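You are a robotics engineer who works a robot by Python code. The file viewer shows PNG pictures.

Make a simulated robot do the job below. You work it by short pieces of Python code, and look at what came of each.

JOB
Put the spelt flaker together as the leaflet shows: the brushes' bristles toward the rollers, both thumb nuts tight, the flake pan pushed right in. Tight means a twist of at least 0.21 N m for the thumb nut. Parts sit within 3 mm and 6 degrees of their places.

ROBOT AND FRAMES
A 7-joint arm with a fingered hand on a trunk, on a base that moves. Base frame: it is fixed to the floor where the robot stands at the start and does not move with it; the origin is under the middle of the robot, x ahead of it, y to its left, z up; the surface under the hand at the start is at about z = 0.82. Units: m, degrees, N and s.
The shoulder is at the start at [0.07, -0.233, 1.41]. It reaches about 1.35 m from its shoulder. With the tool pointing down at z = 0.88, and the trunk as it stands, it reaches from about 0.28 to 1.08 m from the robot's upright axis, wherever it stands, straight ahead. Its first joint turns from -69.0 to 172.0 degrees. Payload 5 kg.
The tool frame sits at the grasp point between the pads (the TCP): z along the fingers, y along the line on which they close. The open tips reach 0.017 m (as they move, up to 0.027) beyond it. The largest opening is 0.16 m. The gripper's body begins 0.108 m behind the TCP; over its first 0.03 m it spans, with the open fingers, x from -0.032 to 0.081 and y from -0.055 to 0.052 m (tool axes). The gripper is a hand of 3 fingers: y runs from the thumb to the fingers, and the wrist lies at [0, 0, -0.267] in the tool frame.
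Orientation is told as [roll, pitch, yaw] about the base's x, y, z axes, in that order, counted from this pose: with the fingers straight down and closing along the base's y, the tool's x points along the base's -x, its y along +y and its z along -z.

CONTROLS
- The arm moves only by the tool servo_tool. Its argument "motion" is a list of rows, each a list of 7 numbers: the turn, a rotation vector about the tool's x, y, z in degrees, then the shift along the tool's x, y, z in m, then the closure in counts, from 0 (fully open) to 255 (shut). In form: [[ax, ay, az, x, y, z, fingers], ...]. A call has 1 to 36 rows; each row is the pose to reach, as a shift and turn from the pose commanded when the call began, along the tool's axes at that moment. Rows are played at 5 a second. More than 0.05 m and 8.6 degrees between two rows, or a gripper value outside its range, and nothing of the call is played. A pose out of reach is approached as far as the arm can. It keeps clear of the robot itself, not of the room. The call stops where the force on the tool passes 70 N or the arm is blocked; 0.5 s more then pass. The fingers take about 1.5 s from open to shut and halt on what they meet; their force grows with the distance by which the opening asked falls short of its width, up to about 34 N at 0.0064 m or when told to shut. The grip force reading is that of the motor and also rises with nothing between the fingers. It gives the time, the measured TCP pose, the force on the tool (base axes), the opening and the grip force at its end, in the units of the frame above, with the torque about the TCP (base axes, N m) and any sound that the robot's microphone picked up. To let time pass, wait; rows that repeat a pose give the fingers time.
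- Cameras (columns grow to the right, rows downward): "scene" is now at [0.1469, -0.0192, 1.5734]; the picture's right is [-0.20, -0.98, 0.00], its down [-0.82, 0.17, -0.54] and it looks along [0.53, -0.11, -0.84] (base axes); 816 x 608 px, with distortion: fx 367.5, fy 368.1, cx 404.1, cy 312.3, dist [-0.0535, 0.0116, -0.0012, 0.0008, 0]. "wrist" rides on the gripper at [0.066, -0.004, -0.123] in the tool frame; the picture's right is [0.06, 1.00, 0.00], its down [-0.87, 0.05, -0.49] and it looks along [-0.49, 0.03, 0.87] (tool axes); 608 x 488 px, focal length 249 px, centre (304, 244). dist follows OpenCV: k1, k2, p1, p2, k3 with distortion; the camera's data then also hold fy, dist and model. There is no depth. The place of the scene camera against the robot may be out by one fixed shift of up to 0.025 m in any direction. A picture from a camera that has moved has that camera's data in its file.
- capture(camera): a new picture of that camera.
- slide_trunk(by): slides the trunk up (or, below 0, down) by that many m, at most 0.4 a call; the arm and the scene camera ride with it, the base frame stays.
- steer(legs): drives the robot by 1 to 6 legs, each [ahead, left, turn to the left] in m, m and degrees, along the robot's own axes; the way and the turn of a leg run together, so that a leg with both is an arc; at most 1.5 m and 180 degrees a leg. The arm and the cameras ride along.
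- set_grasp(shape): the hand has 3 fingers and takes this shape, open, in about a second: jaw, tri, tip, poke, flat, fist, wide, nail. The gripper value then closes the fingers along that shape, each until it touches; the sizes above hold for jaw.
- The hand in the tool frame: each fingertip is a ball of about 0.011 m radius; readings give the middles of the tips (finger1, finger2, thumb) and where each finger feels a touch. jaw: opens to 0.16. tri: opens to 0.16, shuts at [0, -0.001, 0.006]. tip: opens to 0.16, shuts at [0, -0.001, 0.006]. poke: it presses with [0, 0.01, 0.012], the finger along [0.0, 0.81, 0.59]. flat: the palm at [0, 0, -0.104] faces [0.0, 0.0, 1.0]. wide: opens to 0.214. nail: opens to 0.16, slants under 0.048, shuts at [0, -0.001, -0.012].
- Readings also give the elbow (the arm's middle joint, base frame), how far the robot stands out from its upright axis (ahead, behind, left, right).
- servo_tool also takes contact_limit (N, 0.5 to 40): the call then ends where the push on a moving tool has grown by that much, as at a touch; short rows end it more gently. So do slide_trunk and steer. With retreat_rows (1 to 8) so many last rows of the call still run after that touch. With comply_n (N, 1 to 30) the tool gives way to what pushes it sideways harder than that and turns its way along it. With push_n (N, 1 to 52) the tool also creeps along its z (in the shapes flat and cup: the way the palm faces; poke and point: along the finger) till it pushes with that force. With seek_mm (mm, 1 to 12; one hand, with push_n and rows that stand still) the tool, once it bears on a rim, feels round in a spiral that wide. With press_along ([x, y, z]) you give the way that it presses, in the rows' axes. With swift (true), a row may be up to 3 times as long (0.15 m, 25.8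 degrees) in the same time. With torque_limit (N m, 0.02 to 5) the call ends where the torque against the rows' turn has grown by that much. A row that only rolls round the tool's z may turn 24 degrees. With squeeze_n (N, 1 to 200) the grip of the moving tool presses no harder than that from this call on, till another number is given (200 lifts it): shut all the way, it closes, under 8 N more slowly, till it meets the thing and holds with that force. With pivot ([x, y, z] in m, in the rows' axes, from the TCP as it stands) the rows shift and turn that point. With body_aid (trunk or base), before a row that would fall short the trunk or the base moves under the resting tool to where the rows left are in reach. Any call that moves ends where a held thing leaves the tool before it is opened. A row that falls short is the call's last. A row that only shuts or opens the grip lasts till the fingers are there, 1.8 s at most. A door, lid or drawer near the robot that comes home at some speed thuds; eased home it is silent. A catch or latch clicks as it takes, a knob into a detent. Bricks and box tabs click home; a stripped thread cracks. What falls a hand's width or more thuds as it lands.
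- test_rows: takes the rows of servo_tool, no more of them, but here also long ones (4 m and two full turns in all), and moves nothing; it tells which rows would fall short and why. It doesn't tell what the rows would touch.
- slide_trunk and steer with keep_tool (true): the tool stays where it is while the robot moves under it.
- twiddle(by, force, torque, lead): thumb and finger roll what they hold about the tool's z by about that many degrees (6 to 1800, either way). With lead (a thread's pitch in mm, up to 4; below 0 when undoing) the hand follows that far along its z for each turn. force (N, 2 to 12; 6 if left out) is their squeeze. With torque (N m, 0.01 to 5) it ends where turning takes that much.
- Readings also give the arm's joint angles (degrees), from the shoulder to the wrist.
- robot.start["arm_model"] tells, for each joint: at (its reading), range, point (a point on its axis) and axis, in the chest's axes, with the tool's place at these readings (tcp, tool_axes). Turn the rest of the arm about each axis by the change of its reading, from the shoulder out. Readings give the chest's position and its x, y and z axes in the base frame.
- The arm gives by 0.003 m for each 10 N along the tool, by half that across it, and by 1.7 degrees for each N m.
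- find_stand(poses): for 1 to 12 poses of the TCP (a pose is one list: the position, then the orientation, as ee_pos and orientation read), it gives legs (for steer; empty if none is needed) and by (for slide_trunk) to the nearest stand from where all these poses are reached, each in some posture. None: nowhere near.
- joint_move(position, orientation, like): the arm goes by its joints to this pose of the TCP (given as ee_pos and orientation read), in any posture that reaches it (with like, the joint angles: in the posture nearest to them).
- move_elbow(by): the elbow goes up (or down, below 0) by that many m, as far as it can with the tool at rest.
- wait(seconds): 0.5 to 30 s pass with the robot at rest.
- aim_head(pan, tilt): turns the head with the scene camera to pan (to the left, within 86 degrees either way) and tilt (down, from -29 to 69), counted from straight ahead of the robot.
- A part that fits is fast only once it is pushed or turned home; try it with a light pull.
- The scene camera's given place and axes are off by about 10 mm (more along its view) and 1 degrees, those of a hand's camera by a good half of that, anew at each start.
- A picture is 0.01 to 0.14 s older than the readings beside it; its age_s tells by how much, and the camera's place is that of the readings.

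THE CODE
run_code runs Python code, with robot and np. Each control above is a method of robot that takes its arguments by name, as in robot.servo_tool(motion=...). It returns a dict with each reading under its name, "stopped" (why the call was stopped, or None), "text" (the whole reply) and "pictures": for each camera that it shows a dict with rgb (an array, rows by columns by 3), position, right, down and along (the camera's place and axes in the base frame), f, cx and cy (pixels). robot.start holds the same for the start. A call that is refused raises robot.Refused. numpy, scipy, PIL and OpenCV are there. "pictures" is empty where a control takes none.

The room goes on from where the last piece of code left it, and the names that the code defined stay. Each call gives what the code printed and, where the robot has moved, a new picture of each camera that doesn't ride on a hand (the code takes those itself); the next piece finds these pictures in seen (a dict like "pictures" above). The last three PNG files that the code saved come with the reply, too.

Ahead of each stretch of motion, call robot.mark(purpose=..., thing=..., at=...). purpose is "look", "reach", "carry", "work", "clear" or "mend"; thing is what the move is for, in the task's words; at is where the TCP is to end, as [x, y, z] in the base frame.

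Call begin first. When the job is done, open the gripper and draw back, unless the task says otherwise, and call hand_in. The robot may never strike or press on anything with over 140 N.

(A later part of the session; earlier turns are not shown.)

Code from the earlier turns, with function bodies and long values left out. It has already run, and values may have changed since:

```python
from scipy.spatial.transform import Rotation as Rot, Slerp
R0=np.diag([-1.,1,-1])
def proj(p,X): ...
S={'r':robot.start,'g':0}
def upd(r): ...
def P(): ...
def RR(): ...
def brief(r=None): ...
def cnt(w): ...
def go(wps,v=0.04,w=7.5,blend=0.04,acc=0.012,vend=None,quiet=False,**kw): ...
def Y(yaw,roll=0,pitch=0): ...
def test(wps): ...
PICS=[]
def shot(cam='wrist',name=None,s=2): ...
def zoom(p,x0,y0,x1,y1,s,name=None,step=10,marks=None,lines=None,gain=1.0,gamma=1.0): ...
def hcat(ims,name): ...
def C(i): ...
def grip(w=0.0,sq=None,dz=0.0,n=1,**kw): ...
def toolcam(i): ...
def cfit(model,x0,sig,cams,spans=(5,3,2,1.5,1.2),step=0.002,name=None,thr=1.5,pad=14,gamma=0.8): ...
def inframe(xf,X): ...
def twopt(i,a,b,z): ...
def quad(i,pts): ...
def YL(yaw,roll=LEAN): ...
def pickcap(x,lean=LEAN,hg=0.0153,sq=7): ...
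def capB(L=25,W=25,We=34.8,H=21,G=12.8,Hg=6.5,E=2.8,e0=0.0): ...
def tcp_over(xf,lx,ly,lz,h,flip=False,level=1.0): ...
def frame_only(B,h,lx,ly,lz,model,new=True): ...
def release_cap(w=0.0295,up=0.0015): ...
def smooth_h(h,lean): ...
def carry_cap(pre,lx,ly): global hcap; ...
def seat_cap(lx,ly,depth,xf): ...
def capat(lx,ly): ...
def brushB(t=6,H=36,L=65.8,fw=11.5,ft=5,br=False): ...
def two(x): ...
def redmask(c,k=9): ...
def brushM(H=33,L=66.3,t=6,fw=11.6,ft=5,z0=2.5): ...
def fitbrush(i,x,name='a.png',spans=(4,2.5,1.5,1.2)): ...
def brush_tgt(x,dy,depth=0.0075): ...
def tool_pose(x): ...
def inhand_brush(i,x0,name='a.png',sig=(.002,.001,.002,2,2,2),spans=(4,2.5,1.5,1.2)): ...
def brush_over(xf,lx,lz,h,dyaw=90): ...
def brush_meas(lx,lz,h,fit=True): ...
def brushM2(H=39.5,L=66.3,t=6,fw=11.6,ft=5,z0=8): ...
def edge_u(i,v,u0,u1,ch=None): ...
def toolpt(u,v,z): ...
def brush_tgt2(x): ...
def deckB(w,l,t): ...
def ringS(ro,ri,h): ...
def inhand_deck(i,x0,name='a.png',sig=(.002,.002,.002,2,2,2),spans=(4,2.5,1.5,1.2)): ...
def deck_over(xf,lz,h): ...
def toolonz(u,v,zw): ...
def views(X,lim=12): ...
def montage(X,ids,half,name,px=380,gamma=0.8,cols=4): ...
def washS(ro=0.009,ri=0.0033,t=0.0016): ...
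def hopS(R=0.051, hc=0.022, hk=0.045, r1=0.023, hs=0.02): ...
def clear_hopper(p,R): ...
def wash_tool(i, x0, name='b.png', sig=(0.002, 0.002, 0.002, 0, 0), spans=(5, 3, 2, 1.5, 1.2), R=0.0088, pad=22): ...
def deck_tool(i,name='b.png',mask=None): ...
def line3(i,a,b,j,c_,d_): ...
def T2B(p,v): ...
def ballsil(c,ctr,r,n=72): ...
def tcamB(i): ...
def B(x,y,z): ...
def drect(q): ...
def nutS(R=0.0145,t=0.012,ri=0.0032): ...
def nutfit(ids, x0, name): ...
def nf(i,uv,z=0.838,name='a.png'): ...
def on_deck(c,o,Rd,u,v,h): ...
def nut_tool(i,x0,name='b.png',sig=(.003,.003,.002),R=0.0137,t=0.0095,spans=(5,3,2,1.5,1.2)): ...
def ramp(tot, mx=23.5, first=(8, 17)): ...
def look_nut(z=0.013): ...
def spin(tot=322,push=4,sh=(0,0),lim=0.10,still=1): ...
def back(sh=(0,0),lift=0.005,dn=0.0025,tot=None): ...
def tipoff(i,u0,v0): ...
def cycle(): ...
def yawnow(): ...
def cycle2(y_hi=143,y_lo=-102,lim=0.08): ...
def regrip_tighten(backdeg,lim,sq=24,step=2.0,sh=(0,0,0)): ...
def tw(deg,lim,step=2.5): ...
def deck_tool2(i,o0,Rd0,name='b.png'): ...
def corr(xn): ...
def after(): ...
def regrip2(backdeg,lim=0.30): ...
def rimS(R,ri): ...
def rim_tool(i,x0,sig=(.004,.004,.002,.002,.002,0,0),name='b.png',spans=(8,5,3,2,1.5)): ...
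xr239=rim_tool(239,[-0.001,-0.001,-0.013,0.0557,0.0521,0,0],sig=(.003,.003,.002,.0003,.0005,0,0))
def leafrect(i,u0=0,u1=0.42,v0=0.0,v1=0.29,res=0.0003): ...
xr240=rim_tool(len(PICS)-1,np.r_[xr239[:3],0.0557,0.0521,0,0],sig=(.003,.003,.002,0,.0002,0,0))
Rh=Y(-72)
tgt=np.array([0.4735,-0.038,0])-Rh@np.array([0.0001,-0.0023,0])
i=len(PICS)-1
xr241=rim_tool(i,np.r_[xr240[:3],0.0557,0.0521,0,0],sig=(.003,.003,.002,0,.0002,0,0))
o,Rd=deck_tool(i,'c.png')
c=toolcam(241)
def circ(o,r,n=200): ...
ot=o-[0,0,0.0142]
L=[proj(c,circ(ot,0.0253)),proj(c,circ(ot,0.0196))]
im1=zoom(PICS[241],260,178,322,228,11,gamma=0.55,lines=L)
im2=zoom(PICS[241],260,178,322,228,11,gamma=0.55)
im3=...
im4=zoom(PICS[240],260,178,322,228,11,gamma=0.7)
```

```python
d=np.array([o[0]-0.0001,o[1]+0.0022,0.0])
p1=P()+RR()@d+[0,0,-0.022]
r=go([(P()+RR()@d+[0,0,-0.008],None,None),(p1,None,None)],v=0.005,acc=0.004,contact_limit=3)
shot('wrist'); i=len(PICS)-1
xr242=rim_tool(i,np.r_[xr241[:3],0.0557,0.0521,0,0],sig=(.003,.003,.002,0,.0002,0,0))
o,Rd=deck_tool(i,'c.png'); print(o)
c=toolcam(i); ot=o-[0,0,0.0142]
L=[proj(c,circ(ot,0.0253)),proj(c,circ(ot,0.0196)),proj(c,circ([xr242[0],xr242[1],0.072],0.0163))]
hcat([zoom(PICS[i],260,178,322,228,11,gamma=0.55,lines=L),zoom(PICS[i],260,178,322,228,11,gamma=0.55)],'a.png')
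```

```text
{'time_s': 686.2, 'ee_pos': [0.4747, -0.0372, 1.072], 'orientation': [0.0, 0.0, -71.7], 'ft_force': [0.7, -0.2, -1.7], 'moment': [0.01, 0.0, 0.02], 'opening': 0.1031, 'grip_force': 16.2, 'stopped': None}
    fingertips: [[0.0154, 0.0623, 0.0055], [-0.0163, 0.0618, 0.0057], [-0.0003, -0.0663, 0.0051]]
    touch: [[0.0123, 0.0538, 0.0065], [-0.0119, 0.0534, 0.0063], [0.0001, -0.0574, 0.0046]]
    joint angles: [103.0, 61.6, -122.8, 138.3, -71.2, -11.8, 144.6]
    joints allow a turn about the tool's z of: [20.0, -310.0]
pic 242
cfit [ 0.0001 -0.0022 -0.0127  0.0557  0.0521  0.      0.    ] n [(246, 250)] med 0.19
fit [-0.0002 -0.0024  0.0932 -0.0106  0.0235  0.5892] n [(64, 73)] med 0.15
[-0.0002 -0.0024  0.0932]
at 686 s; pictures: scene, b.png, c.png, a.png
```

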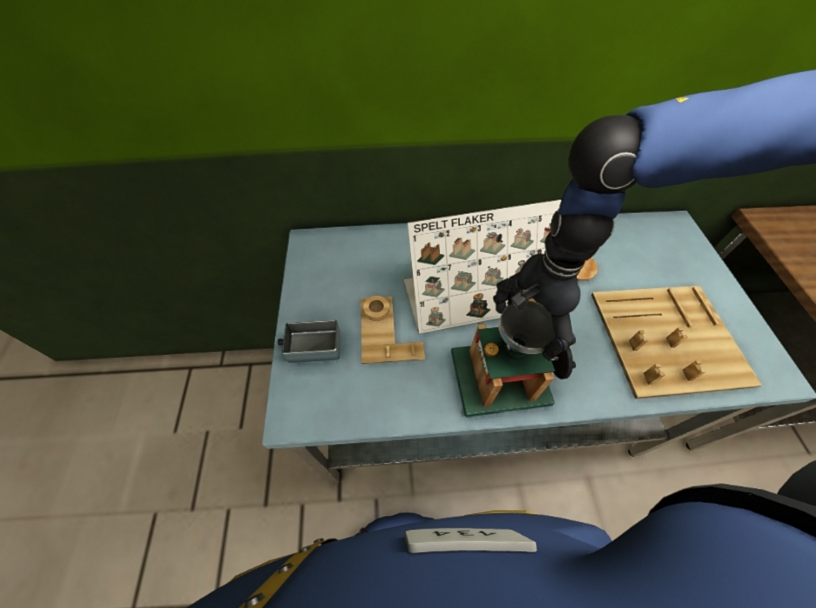

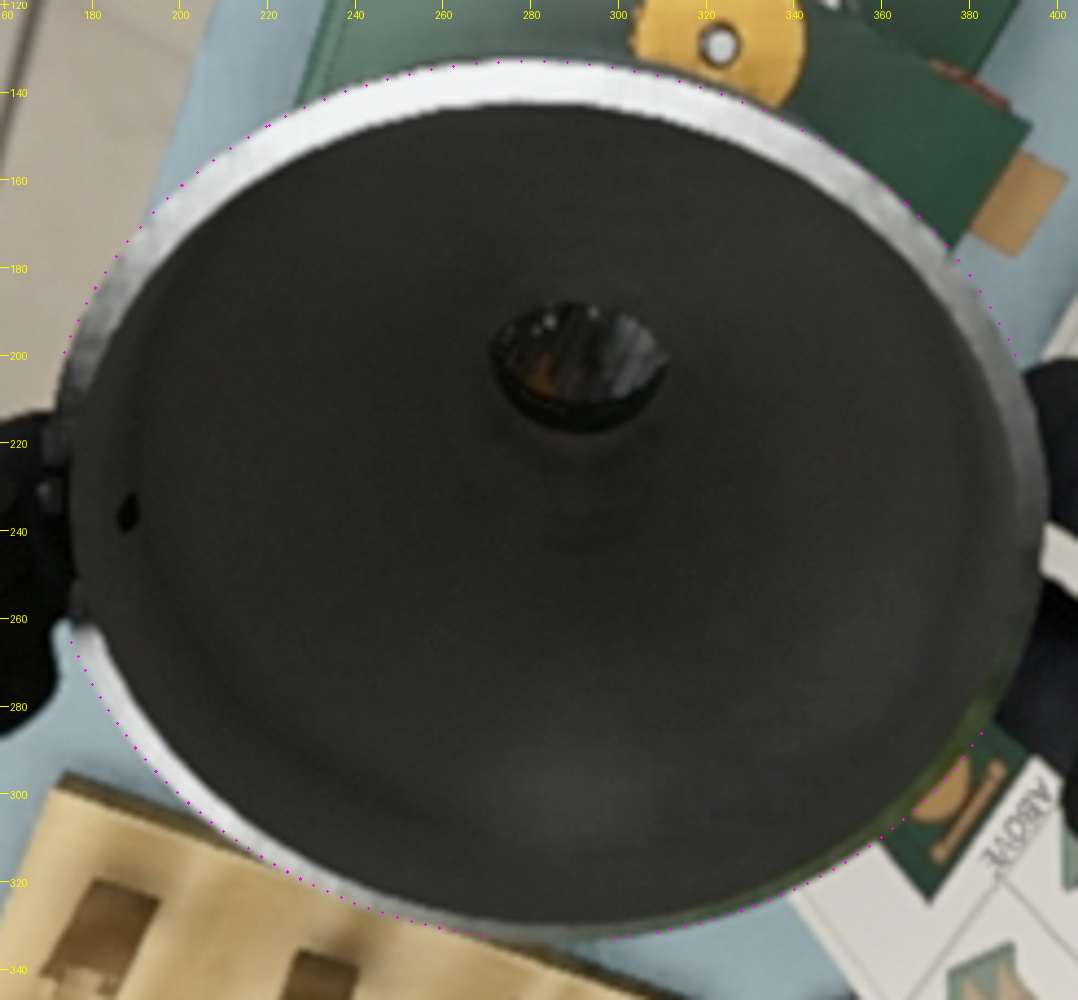

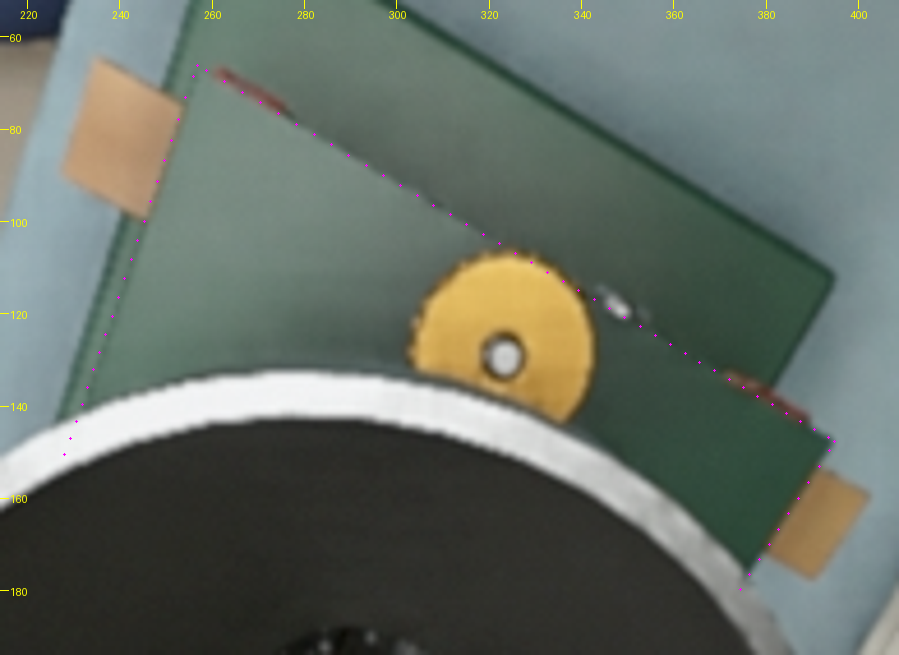

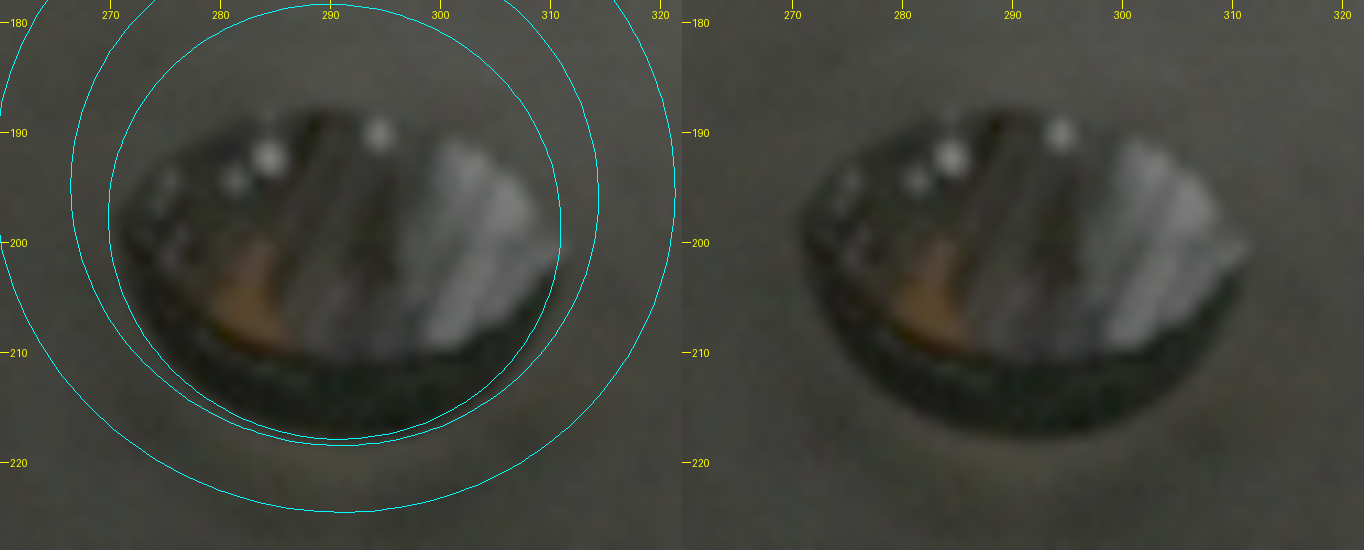

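```python
p0=P().copy()
r=go([(P()+RR()@np.array([-0.0002,-0.0001,0])+[0,0,-0.027],None,None)],v=0.003,acc=0.003,contact_limit=4)
print('down',(p0-P())*1000, r['text'].split('\n')[:8])
shot('wrist','a.png'); i=len(PICS)-1
xr243=rim_tool(i,np.r_[xr242[:3],0.0557,0.0521,0,0],sig=(.003,.003,.002,0,.0002,0,0))
o,Rd=deck_tool(i,'c.png'); print(o, 'rim above deck',o[2]-xr243[2])
```

```text
{'time_s': 688.5, 'ee_pos': [0.474, -0.0373, 1.0511], 'orientation': [0.0, 0.0, -71.7], 'ft_force': [-0.1, -0.1, -1.2], 'moment': [0.03, -0.02, 0.02], 'opening': 0.1028, 'grip_force': 16.1, 'stopped': "stopped in row 9: the force on the tool changed by as much as was asked; the commanded pose now lies on the row's line, as far along as the tool got"}
    fingertips: [[0.0154, 0.0623, 0.0055], [-0.0163, 0.0618, 0.0057], [-0.0003, -0.0663, 0.0051]]
    touch: [[0.012, 0.0547, 0.0064], [-0.0125, 0.0537, 0.0062], [0.0001, -0.0564, 0.0044]]
    joint angles: [100.5, 61.3, -123.1, 137.2, -70.0, -14.0, 143.5]
    joints allow a turn about the tool's z of: [30.0, -310.0]
    stopped in row 9: the force on the tool changed by as much as was asked; the commanded pose now lies on the row's line, as far along as the tool got
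down [ 0.7  0.1 20.9] ['time_s: 688.5', 'ee_pos: [0.474, -0.0373, 1.0511]', 'orientation: [0.0, 0.0, -71.7]', 'ft_force: [-0.1, -0.1, -1.2]', 'moment: [0.03, -0.02, 0.02]', 'opening: 0.1028', 'grip_force: 16.1', 'shape: tip']
pic 243
cfit [ 0.0001 -0.0022 -0.0127  0.0557  0.0521  0.      0.    ] n [(249, 251)] med 0.18
fit [ 0.0003 -0.002   0.0728 -0.0041 -0.0087  0.6911] n [(60, 73)] med 0.17
[ 0.0003 -0.002   0.0728] rim above deck 0.08549429866032561
at 688 s; pictures: scene, a.png, b.png, c.png
```

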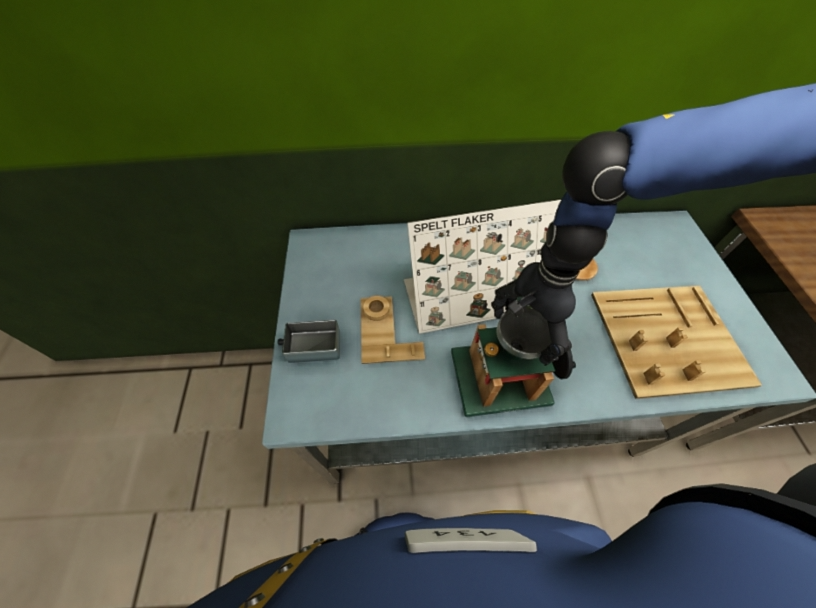

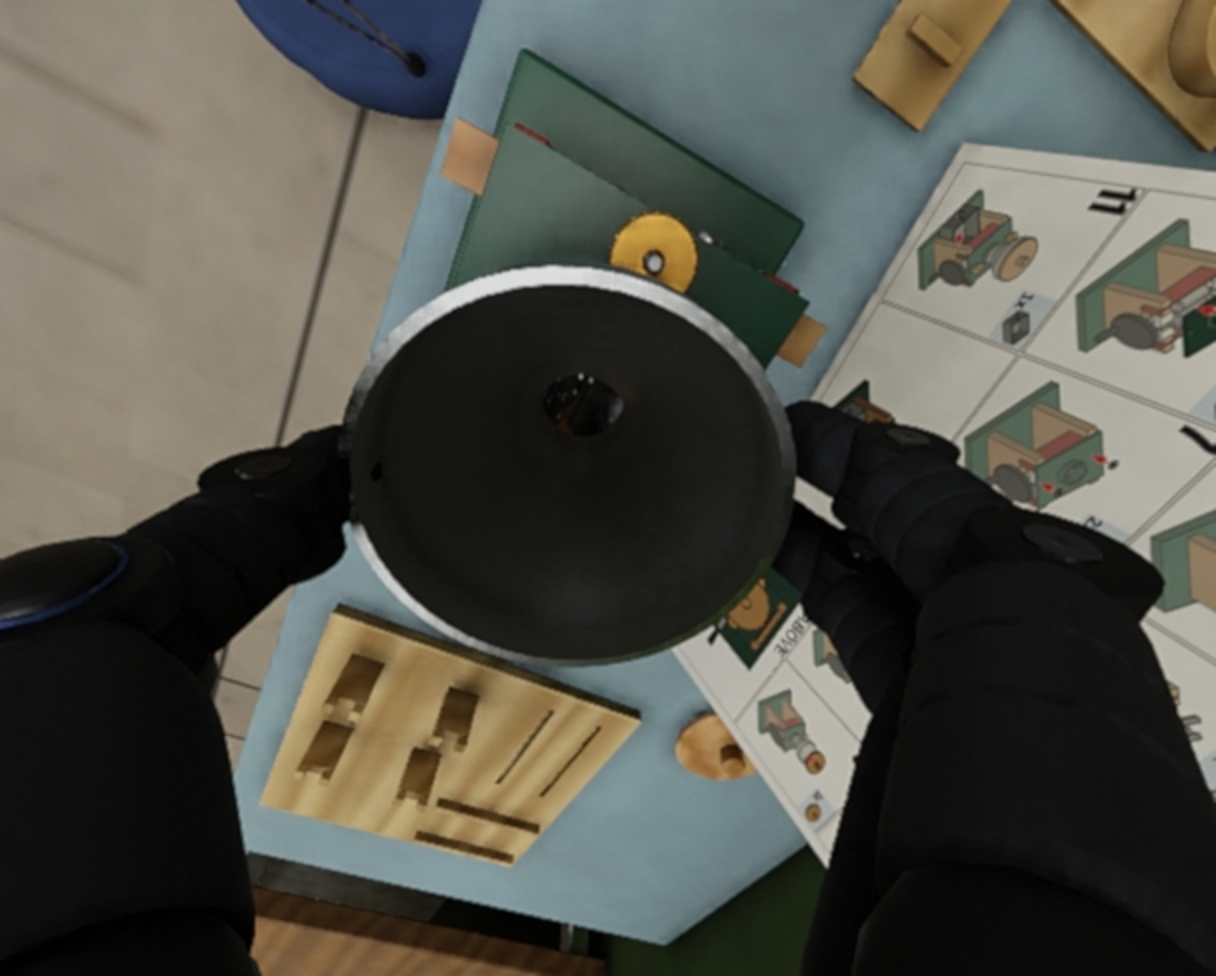

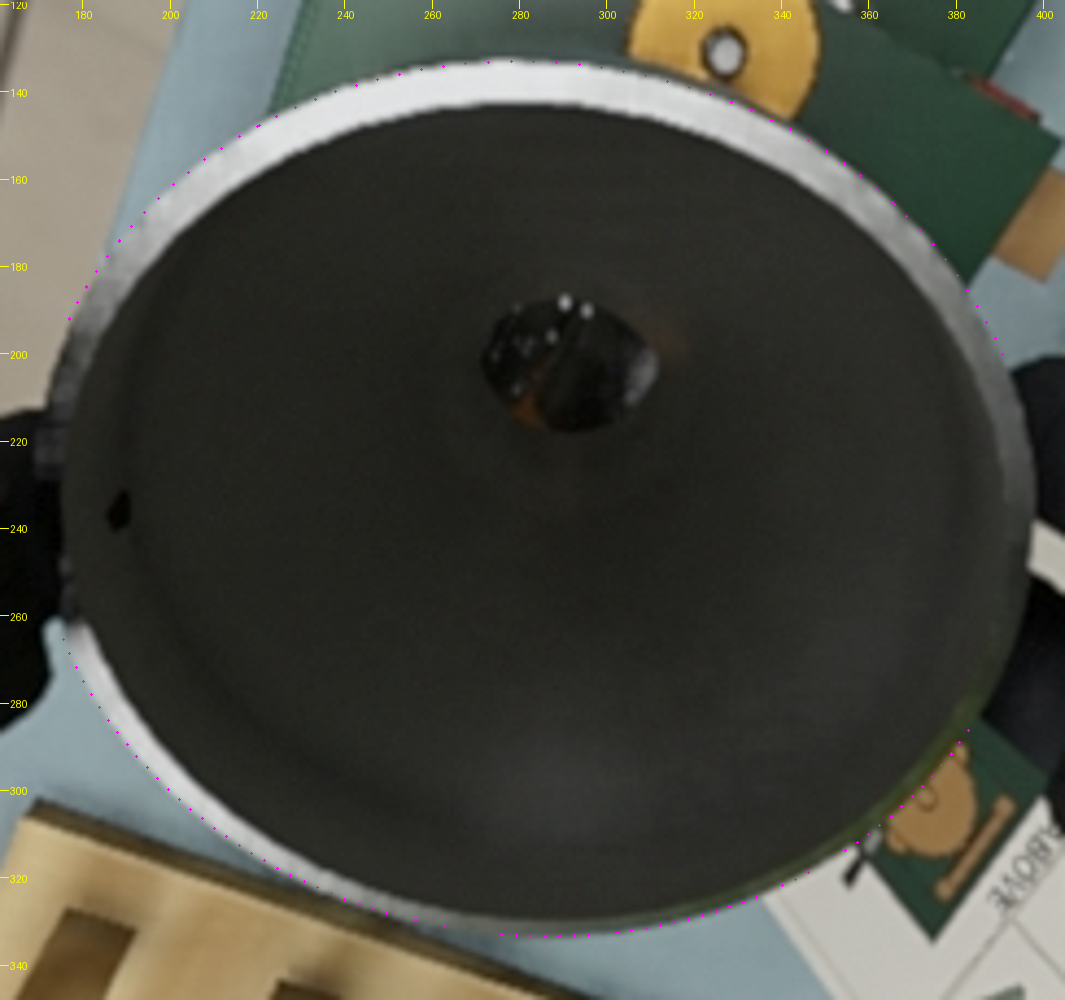

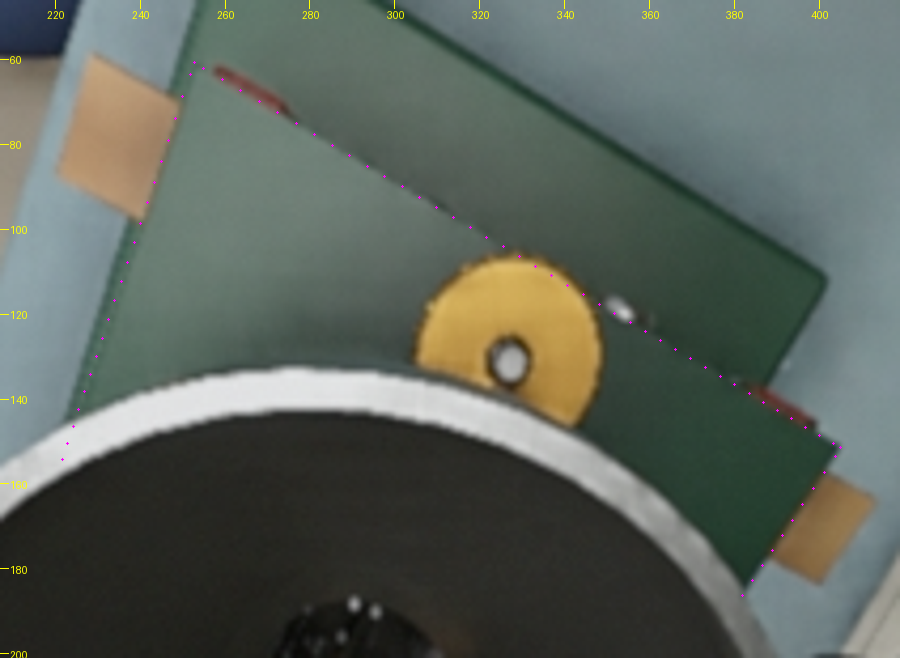

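```python
robot.mark(purpose='work',thing='hopper',at=[0.474,-0.0373,1.049])
p0=P().copy()
r=upd(robot.servo_tool(motion=[[0,0,0,0,0,0,S['g']]]*6,push_n=8)); brief(r)
print('down',(p0-P())*1000)
shot('wrist'); i=len(PICS)-1
xr244=rim_tool(i,np.r_[xr243[:3],0.0557,0.0521,0,0],sig=(.003,.003,.002,0,.0002,0,0),name=None)
o,Rd=deck_tool(i,None); print(o, 'rim above deck',o[2]-xr244[2])
```

```text
{'time_s': 689.8, 'ee_pos': [0.474, -0.0367, 1.0485], 'orientation': [-0.2, -0.2, -71.7], 'ft_force': [1.3, -0.7, 7.7], 'moment': [-0.08, 0.09, 0.05], 'opening': 0.1027, 'grip_force': 15.8, 'stopped': None}
    mean force: [0.88, -0.7, 5.23]
    fingertips: [[0.0154, 0.0623, 0.0055], [-0.0163, 0.0618, 0.0057], [-0.0003, -0.0663, 0.0051]]
    touch: [[0.0132, 0.0535, 0.006], [-0.0126, 0.054, 0.0059], [0.0, -0.0577, 0.004]]
    joint angles: [100.4, 61.2, -123.1, 137.0, -70.0, -13.9, 143.5]
    joints allow a turn about the tool's z of: [30.0, -310.0]
down [ 0.  -0.6  2.6]
pic 244
cfit [-0.     -0.0021 -0.0131  0.0557  0.0521  0.      0.    ] n [(251, 251)] med 0.17
fit [ 0.0001 -0.0012  0.0734  0.0281  0.0002  0.6333] n [(63, 74)] med 0.13
[ 0.0001 -0.0012  0.0734] rim above deck 0.08645174047719784
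at 690 s; pictures: scene
```

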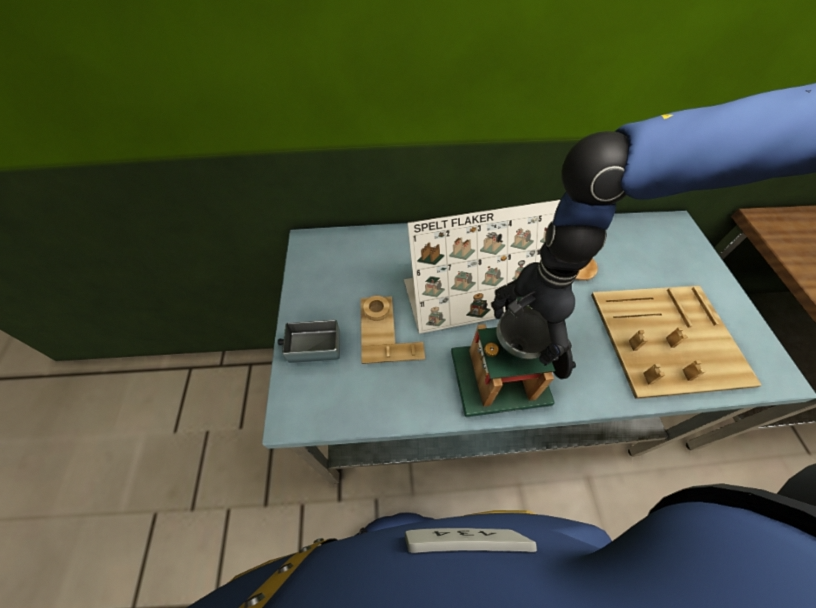

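```python
Xl=np.array([0.774,-0.399,0.84])
vs=views(Xl,24); print(vs)
montage(Xl,[v[1] for v in vs[:12]],0.075,'a.png')
shot('scene'); 
montage(Xl,[1,8,18,181],0.075,'b.png')
```

```text
[(0.23, 88, 549, 43), (0.301, 102, 39, 330), (0.302, 103, 37, 332), (0.308, 104, 57, 315), (0.413, 35, 36, 256), (0.418, 113, 126, 428), (0.423, 110, 135, 410), (0.447, 114, 155, 372), (0.524, 44, 175, 205), (0.526, 45, 181, 204), (0.526, 46, 181, 204), (0.547, 174, 549, 296), (0.551, 176, 518, 321), (0.585, 43, 188, 192), (0.605, 34, 71, 289), (0.613, 214, 588, 314), (0.624, 244, 365, 376), (0.625, 243, 365, 376), (0.636, 242, 363, 367), (0.638, 224, 257, 421), (0.638, 233, 270, 421), (0.638, 235, 376, 417), (0.639, 230, 268, 423), (0.639, 234, 271, 422)]
pic 245
at 690 s; pictures: a.png, b.png
```

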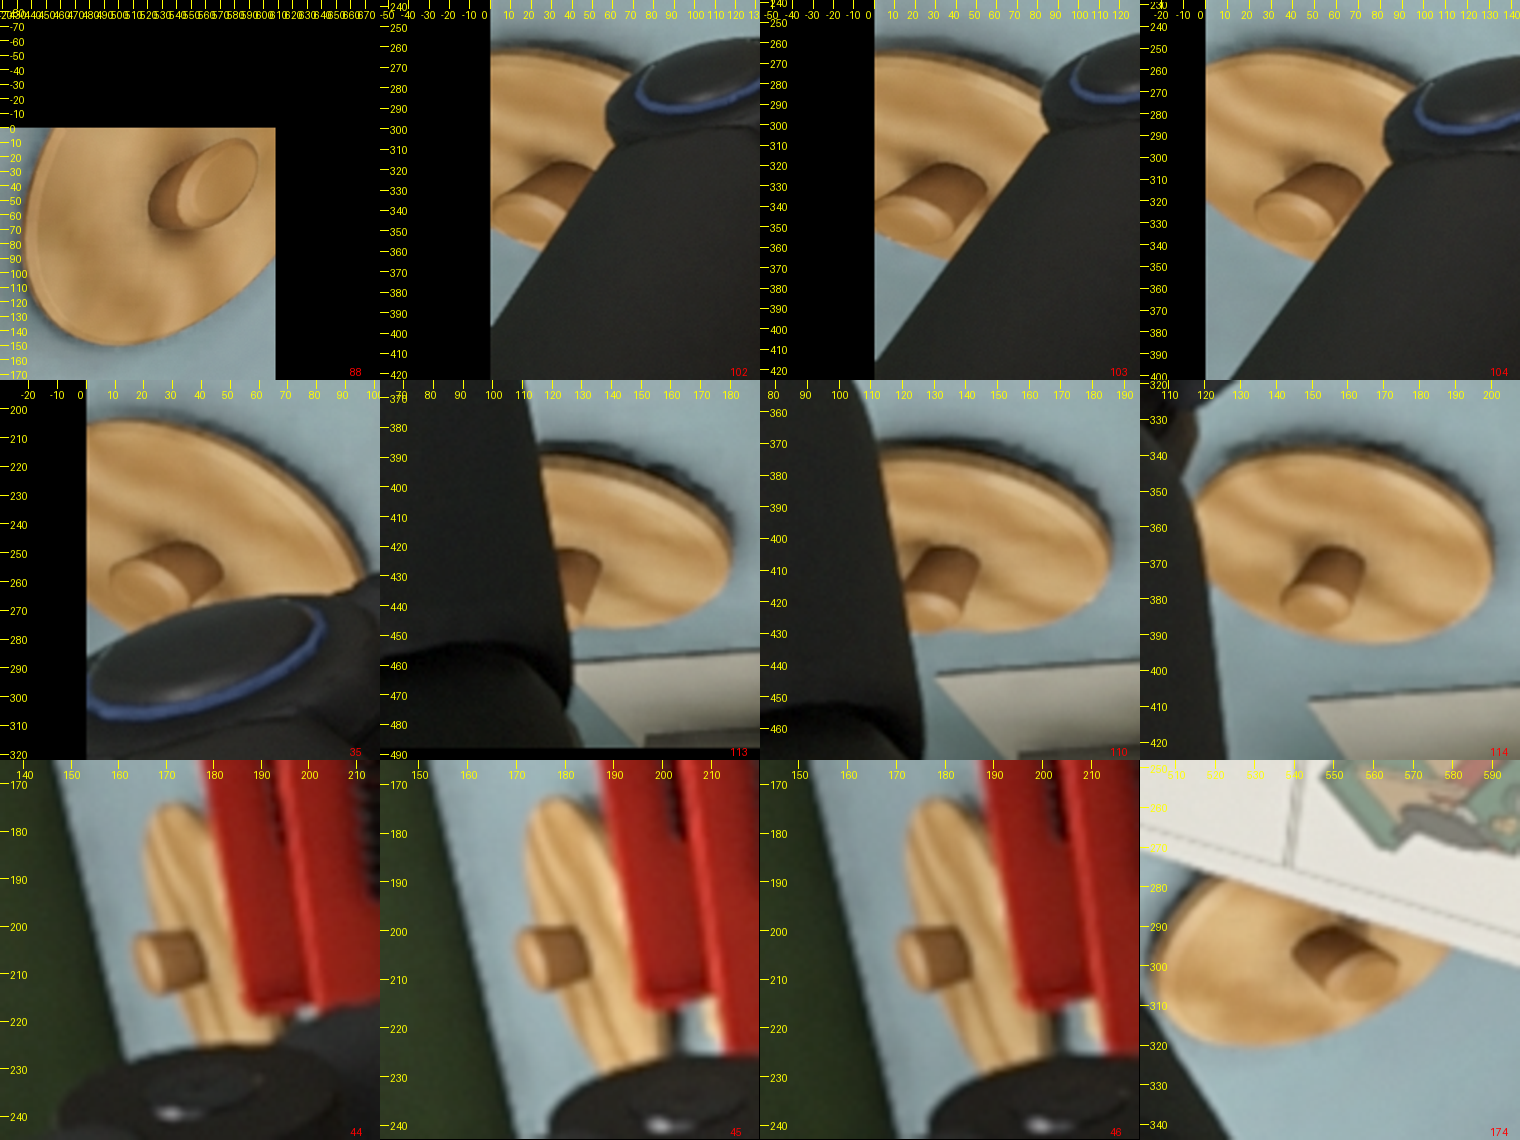

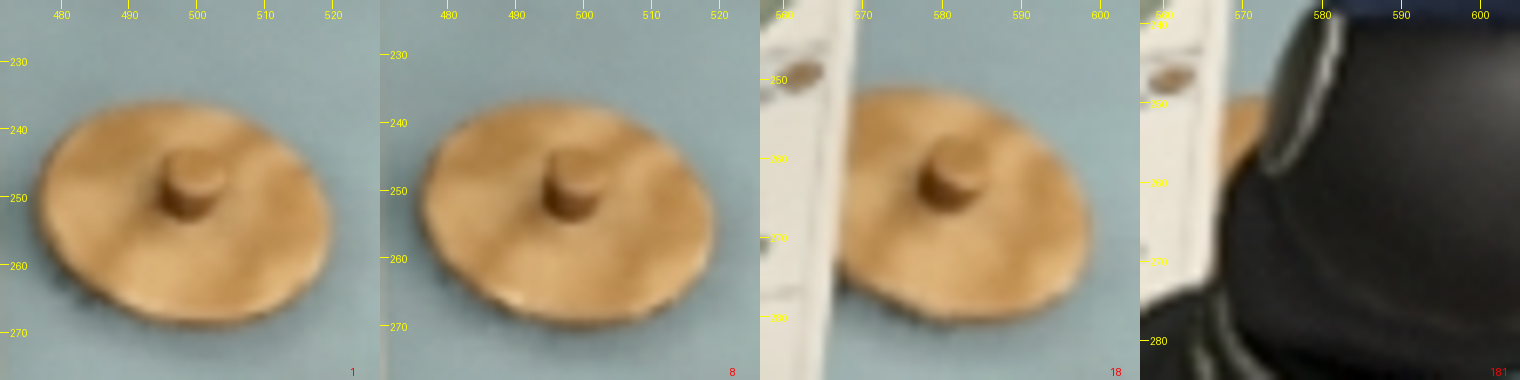

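```python
def lidS(R,t,rk0,rk1,hk):
    # origin: centre of the disc's top face
    return np.array([[-t,0,R,R],[0,hk,rk0,rk1]])
ids=[88,104,114,174,45]
xl=cfit(lambda x:(lidS(*x[3:8]),x[:3],np.eye(3)),[0.774,-0.399,0.835,0.056,0.006,0.011,0.012,0.022],(.005,.005,.004,.003,.003,.002,.002,.004),[C(i) for i in ids],name='a.png',spans=(8,5,3,2,1.5),step=0.002)
```

```text
cfit [ 0.7728 -0.3996  0.8333  0.0581  0.0003  0.0095  0.0129  0.0203] n [(212, 224), (113, 176), (316, 335), (247, 356), (220, 289)] med 0.33
at 690 s; pictures: a.png
```

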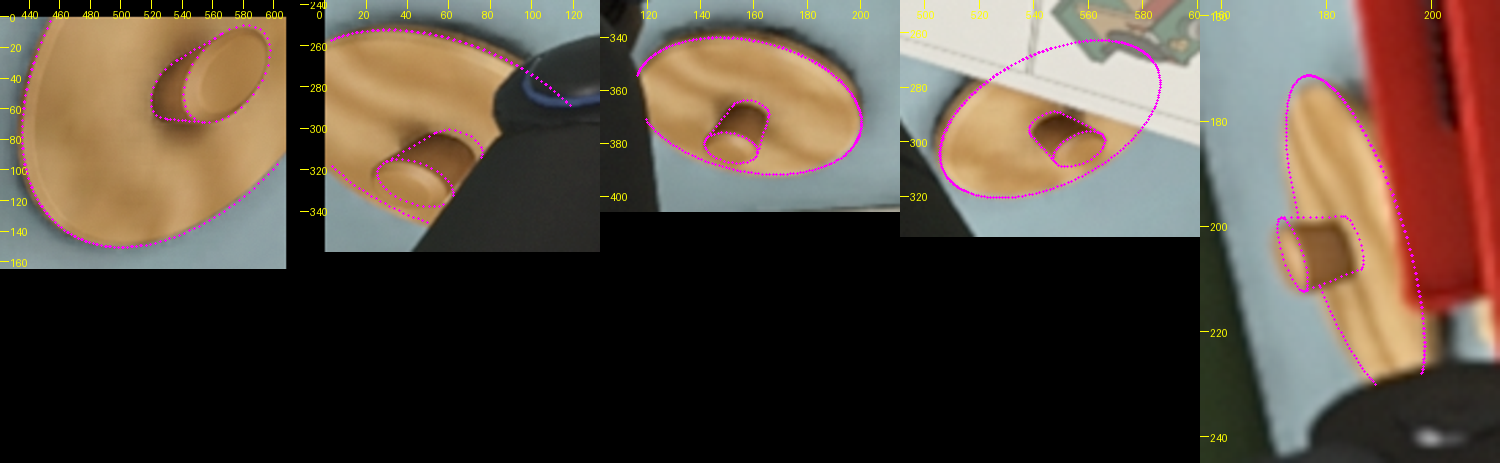

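```python
Rl=Y(10)
lidc=np.array([0.7728,-0.3996,0.836])
pg=lidc-Rl@np.array([0,0.003,0]); pg[2]=0.854
wp=[(P()+[0,0,0.05],RR()),(np.array([0.53,-0.22,1.11]),Y(-35)),(np.array([0.66,-0.39,1.03]),Y(5)),(pg+[0,0,0.08],Rl),(pg,Rl)]
test(wp)
```

```text
every row is in reach
fingertips at the last pose, as now bent (base frame): [[0.747, -0.345, 0.847], [0.776, -0.34, 0.847], [0.783, -0.469, 0.848]]
at 690 s; pictures: scene
```

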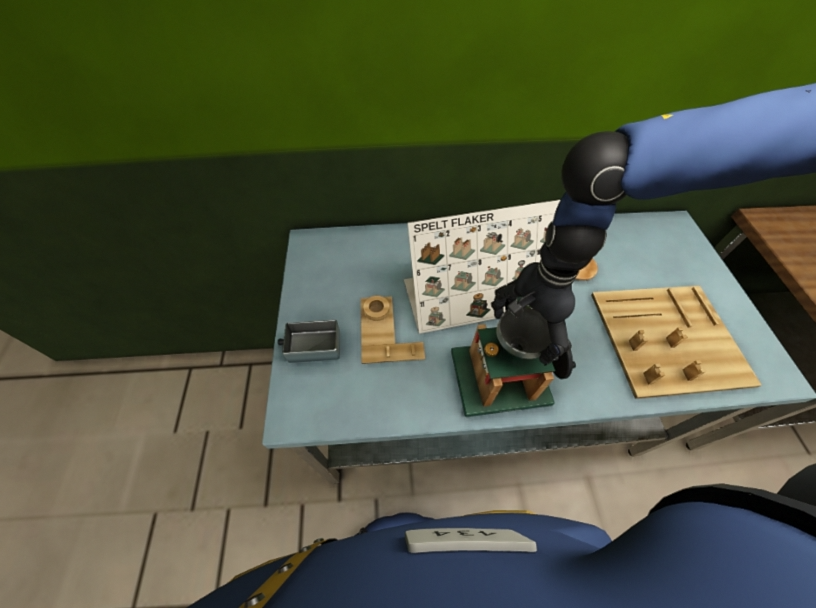

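```python
robot.mark(purpose='clear',thing='hopper',at=[0.474,-0.037,1.10])
r=grip(0.126,dz=0.002)
if r['opening']>0.12:
    robot.mark(purpose='reach',thing='lid',at=list(np.round(pg,4)))
    r=go([(P()+[0,0,0.062],None,None),(np.array([0.53,-0.22,1.11]),Y(-35),cnt(0.09)),(np.array([0.66,-0.39,1.03]),Y(5),cnt(0.05)),(pg+[-0.01,0,0.10],Rl,cnt(0.046)),(pg+[0,0,0.055],Rl,None)],v=0.045,blend=0.04,acc=0.008,vend=0.008)
    shot('wrist','a.png')
```

```text
{'time_s': 690.5, 'ee_pos': [0.4736, -0.0367, 1.0483], 'orientation': [0.0, -0.3, -71.7], 'ft_force': [0.7, 0.1, 0.0], 'moment': [0.0, 0.0, -0.03], 'opening': 0.1061, 'grip_force': 0.1, 'stopped': None}
    fingertips: [[0.0149, 0.0637, 0.0058], [-0.0156, 0.0642, 0.0064], [0.0005, -0.0683, 0.0051]]
    touch: [[0.0124, 0.0549, 0.0065], [-0.0127, 0.0547, 0.0064], -]
    joint angles: [100.3, 61.3, -123.1, 137.2, -70.0, -14.1, 143.6]
    joints allow a turn about the tool's z of: [30.0, -310.0]
at 691 s; pictures: scene
```

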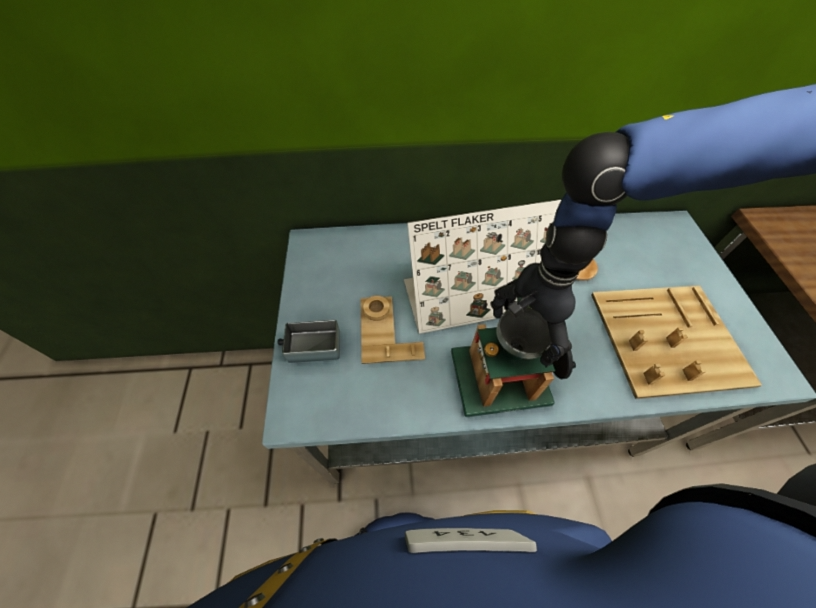

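```python
r=grip(0.128)
if r['opening']>0.12:
    robot.mark(purpose='reach',thing='lid',at=list(np.round(pg,4)))
    r=go([(P()+[0,0,0.062],None,None),(np.array([0.53,-0.22,1.11]),Y(-35),cnt(0.09)),(np.array([0.66,-0.39,1.03]),Y(5),cnt(0.05)),(pg+[-0.01,0,0.10],Rl,cnt(0.046)),(pg+[0,0,0.055],Rl,None)],v=0.045,blend=0.04,acc=0.008,vend=0.008)
    shot('wrist','a.png')
```

```text
{'time_s': 691.4, 'ee_pos': [0.4729, -0.0375, 1.0483], 'orientation': [0.0, -0.3, -71.7], 'ft_force': [0.8, -1.0, -0.1], 'moment': [-0.01, 0.01, 0.02], 'opening': 0.1269, 'grip_force': 0.0, 'stopped': None}
    mean force: [0.03, -0.04, -0.01]
    fingertips: [[0.016, 0.0744, 0.006], [-0.0149, 0.0742, 0.0063], [-0.0003, -0.076, 0.0057]]
    joint angles: [100.3, 61.3, -123.1, 137.2, -70.0, -14.2, 143.6]
    joints allow a turn about the tool's z of: [30.0, -310.0]
{'time_s': 696.1, 'ee_pos': [0.773, -0.4035, 0.9095], 'orientation': [0.3, 0.3, 9.7], 'ft_force': [-0.1, 0.4, -0.5], 'moment': [-0.03, -0.04, 0.02], 'opening': 0.045, 'grip_force': 0.0, 'stopped': None}
    fingertips: [[0.0146, 0.0334, 0.0073], [-0.0147, 0.0337, 0.0071], [-0.0005, -0.0353, 0.0047]]
    joint angles: [87.5, 56.8, -123.1, 67.8, -56.4, 11.2, 5.0]
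    joints allow a turn about the tool's z of: [180.0, -180.0]
pic 246
at 696 s; pictures: scene, a.png
```

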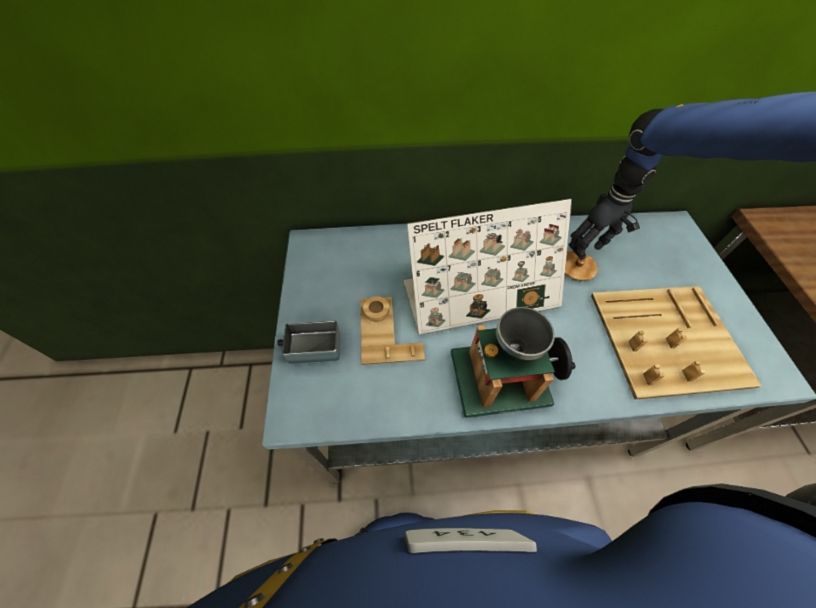

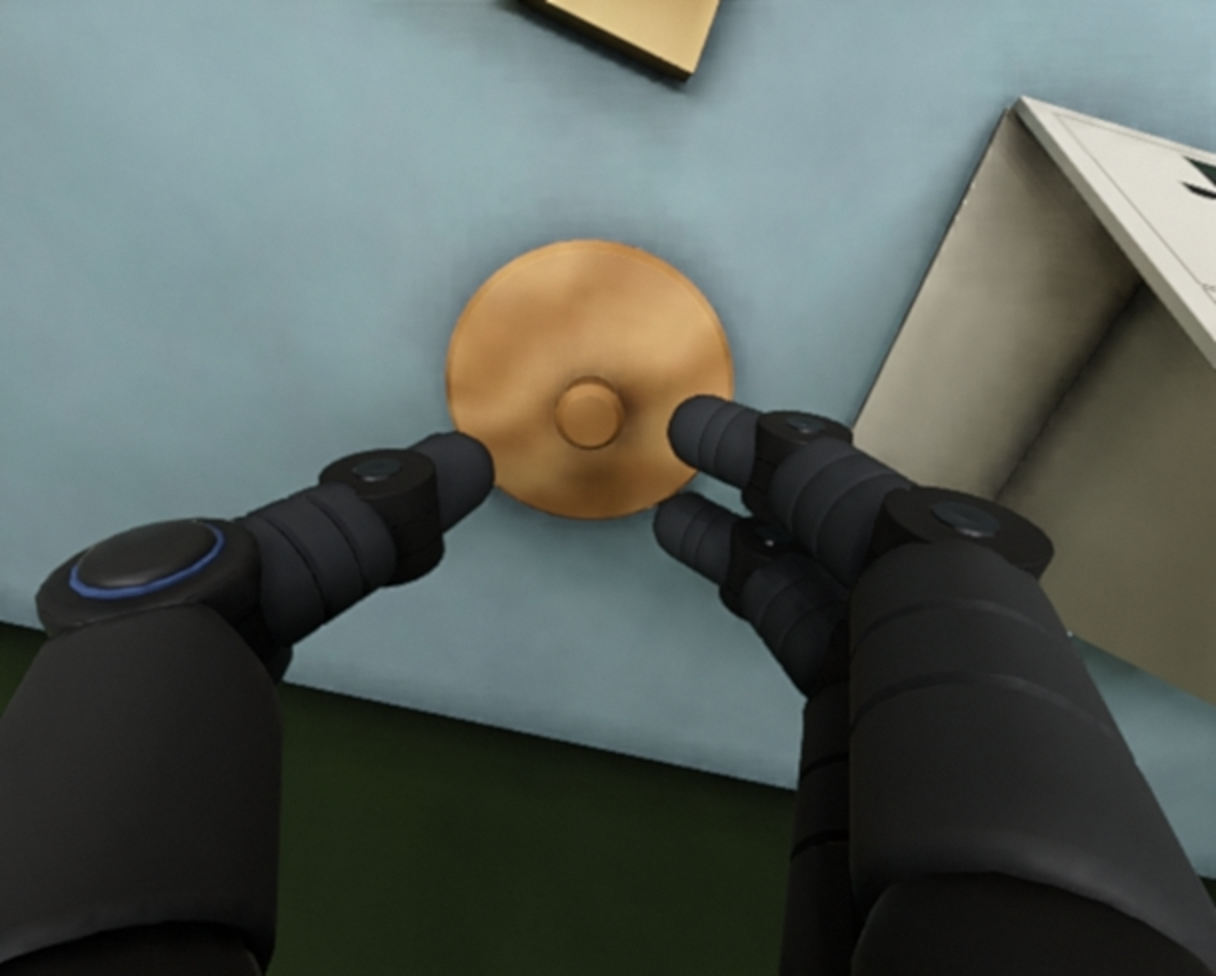

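```python
xl2=cfit(lambda x:(lidS(*x[3:8]),x[:3],np.eye(3)),[0.7728,-0.3996,0.8333,0.0581,0.0003,0.0095,0.0129,0.0203],(.004,.004,.003,.001,0,0,.001,.002),[tcamB(246)],name='a.png',spans=(6,4,3,2,1.5),step=0.002)
def knob_tool(i,x0,name='b.png',sig=(.003,.003,.001,.001)):
    return cfit(lambda x:(np.array([[-1e-5,0,x[3],x[3]]]),x[:3],R0),x0,sig,[toolcam(i)],name=name,spans=(5,3,2,1.5),step=0.001,pad=14)
print(RR().T@(xl2[:3]-P()))
xl3=cfit(lambda x:(lidS(*x[3:8]),x[:3],np.eye(3)),xl2,(.004,.004,.003,.002,0,.002,.001,.003),[tcamB(246),C(88),C(114),C(45)],name='b.png',spans=(4,3,2,1.5),step=0.002)
```

```text
cfit [ 0.7738 -0.4014  0.8331  0.0579  0.0003  0.0095  0.0121  0.0191] n [(282, 289)] med 0.12
[-0.0015  0.0016  0.0764]
cfit [ 0.7728 -0.4     0.8331  0.058   0.0003  0.0091  0.0128  0.0204] n [(171, 289), (202, 222), (305, 332), (210, 288)] med 0.34
at 696 s; pictures: a.png, b.png
```

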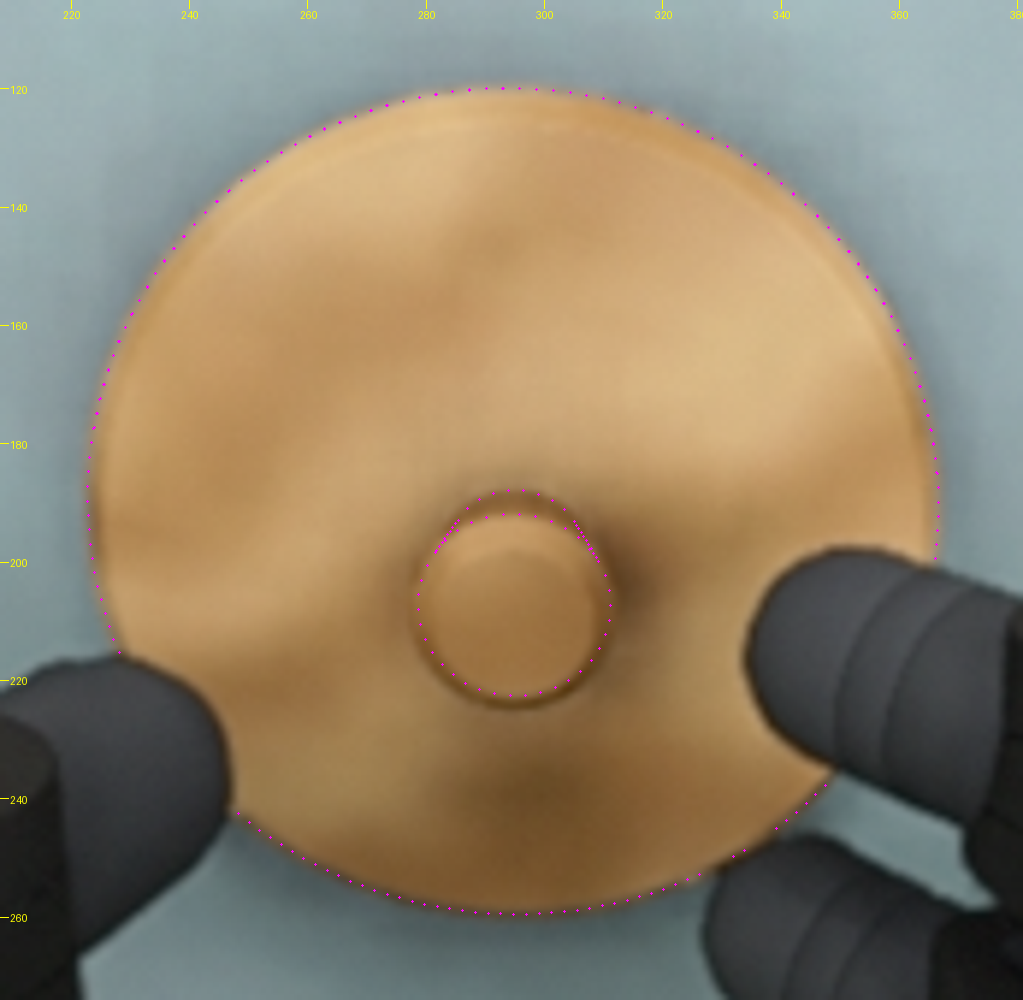

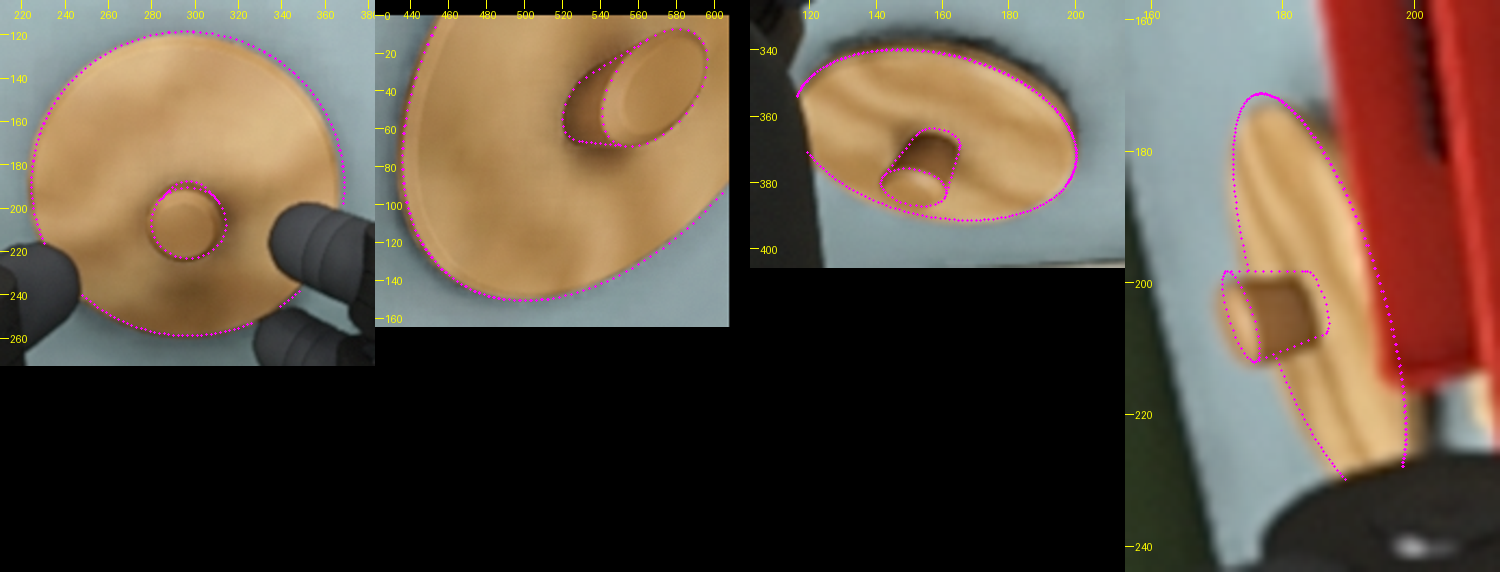

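```python
pg=np.array([0.7738,-0.4014,0])-Rl@np.array([0,0.002,0]); pg[2]=0.8555
robot.mark(purpose='reach',thing='lid',at=list(np.round(pg,4)))
r=go([(pg+[0,0,0.015],Rl,cnt(0.038))],v=0.02,acc=0.008,vend=0.01,quiet=True)
r=go([(pg,Rl,None)],v=0.005,acc=0.005,contact_limit=2.5)
shot('wrist','a.png'); i=len(PICS)-1
def lid_tool(i,x0,name='b.png',sig=(.003,.003,.003,0,0)):
    return cfit(lambda x:(lidS(0.0579,0.0003,0.0095,0.0121,0.0191),x[:3],Rot.from_rotvec([x[3],x[4],0],degrees=True).as_matrix()@R0),x0,sig,[toolcam(i)],name=name,spans=(6,4,3,2,1.5),step=0.002)
xt=lid_tool(i,[0,0.002,0.0224,0,0])
```

```text
{'time_s': 699.1, 'ee_pos': [0.7748, -0.4033, 0.8551], 'orientation': [-0.1, -0.2, 10.1], 'ft_force': [0.1, -0.1, 0.5], 'moment': [-0.04, -0.03, 0.01], 'opening': 0.0383, 'grip_force': 0.1, 'stopped': None}
    fingertips: [[0.0152, 0.0298, 0.0058], [-0.0159, 0.0309, 0.0069], [0.0001, -0.0311, 0.0058]]
    joint angles: [82.3, 54.4, -122.3, 63.7, -52.5, 11.2, 4.4]
    joints allow a turn about the tool's z of: [180.0, -180.0]
pic 247
cfit [0.0006 0.0029 0.0234 0.     0.    ] n [(253, 263)] med 0.14
at 699 s; pictures: scene, a.png, b.png
```

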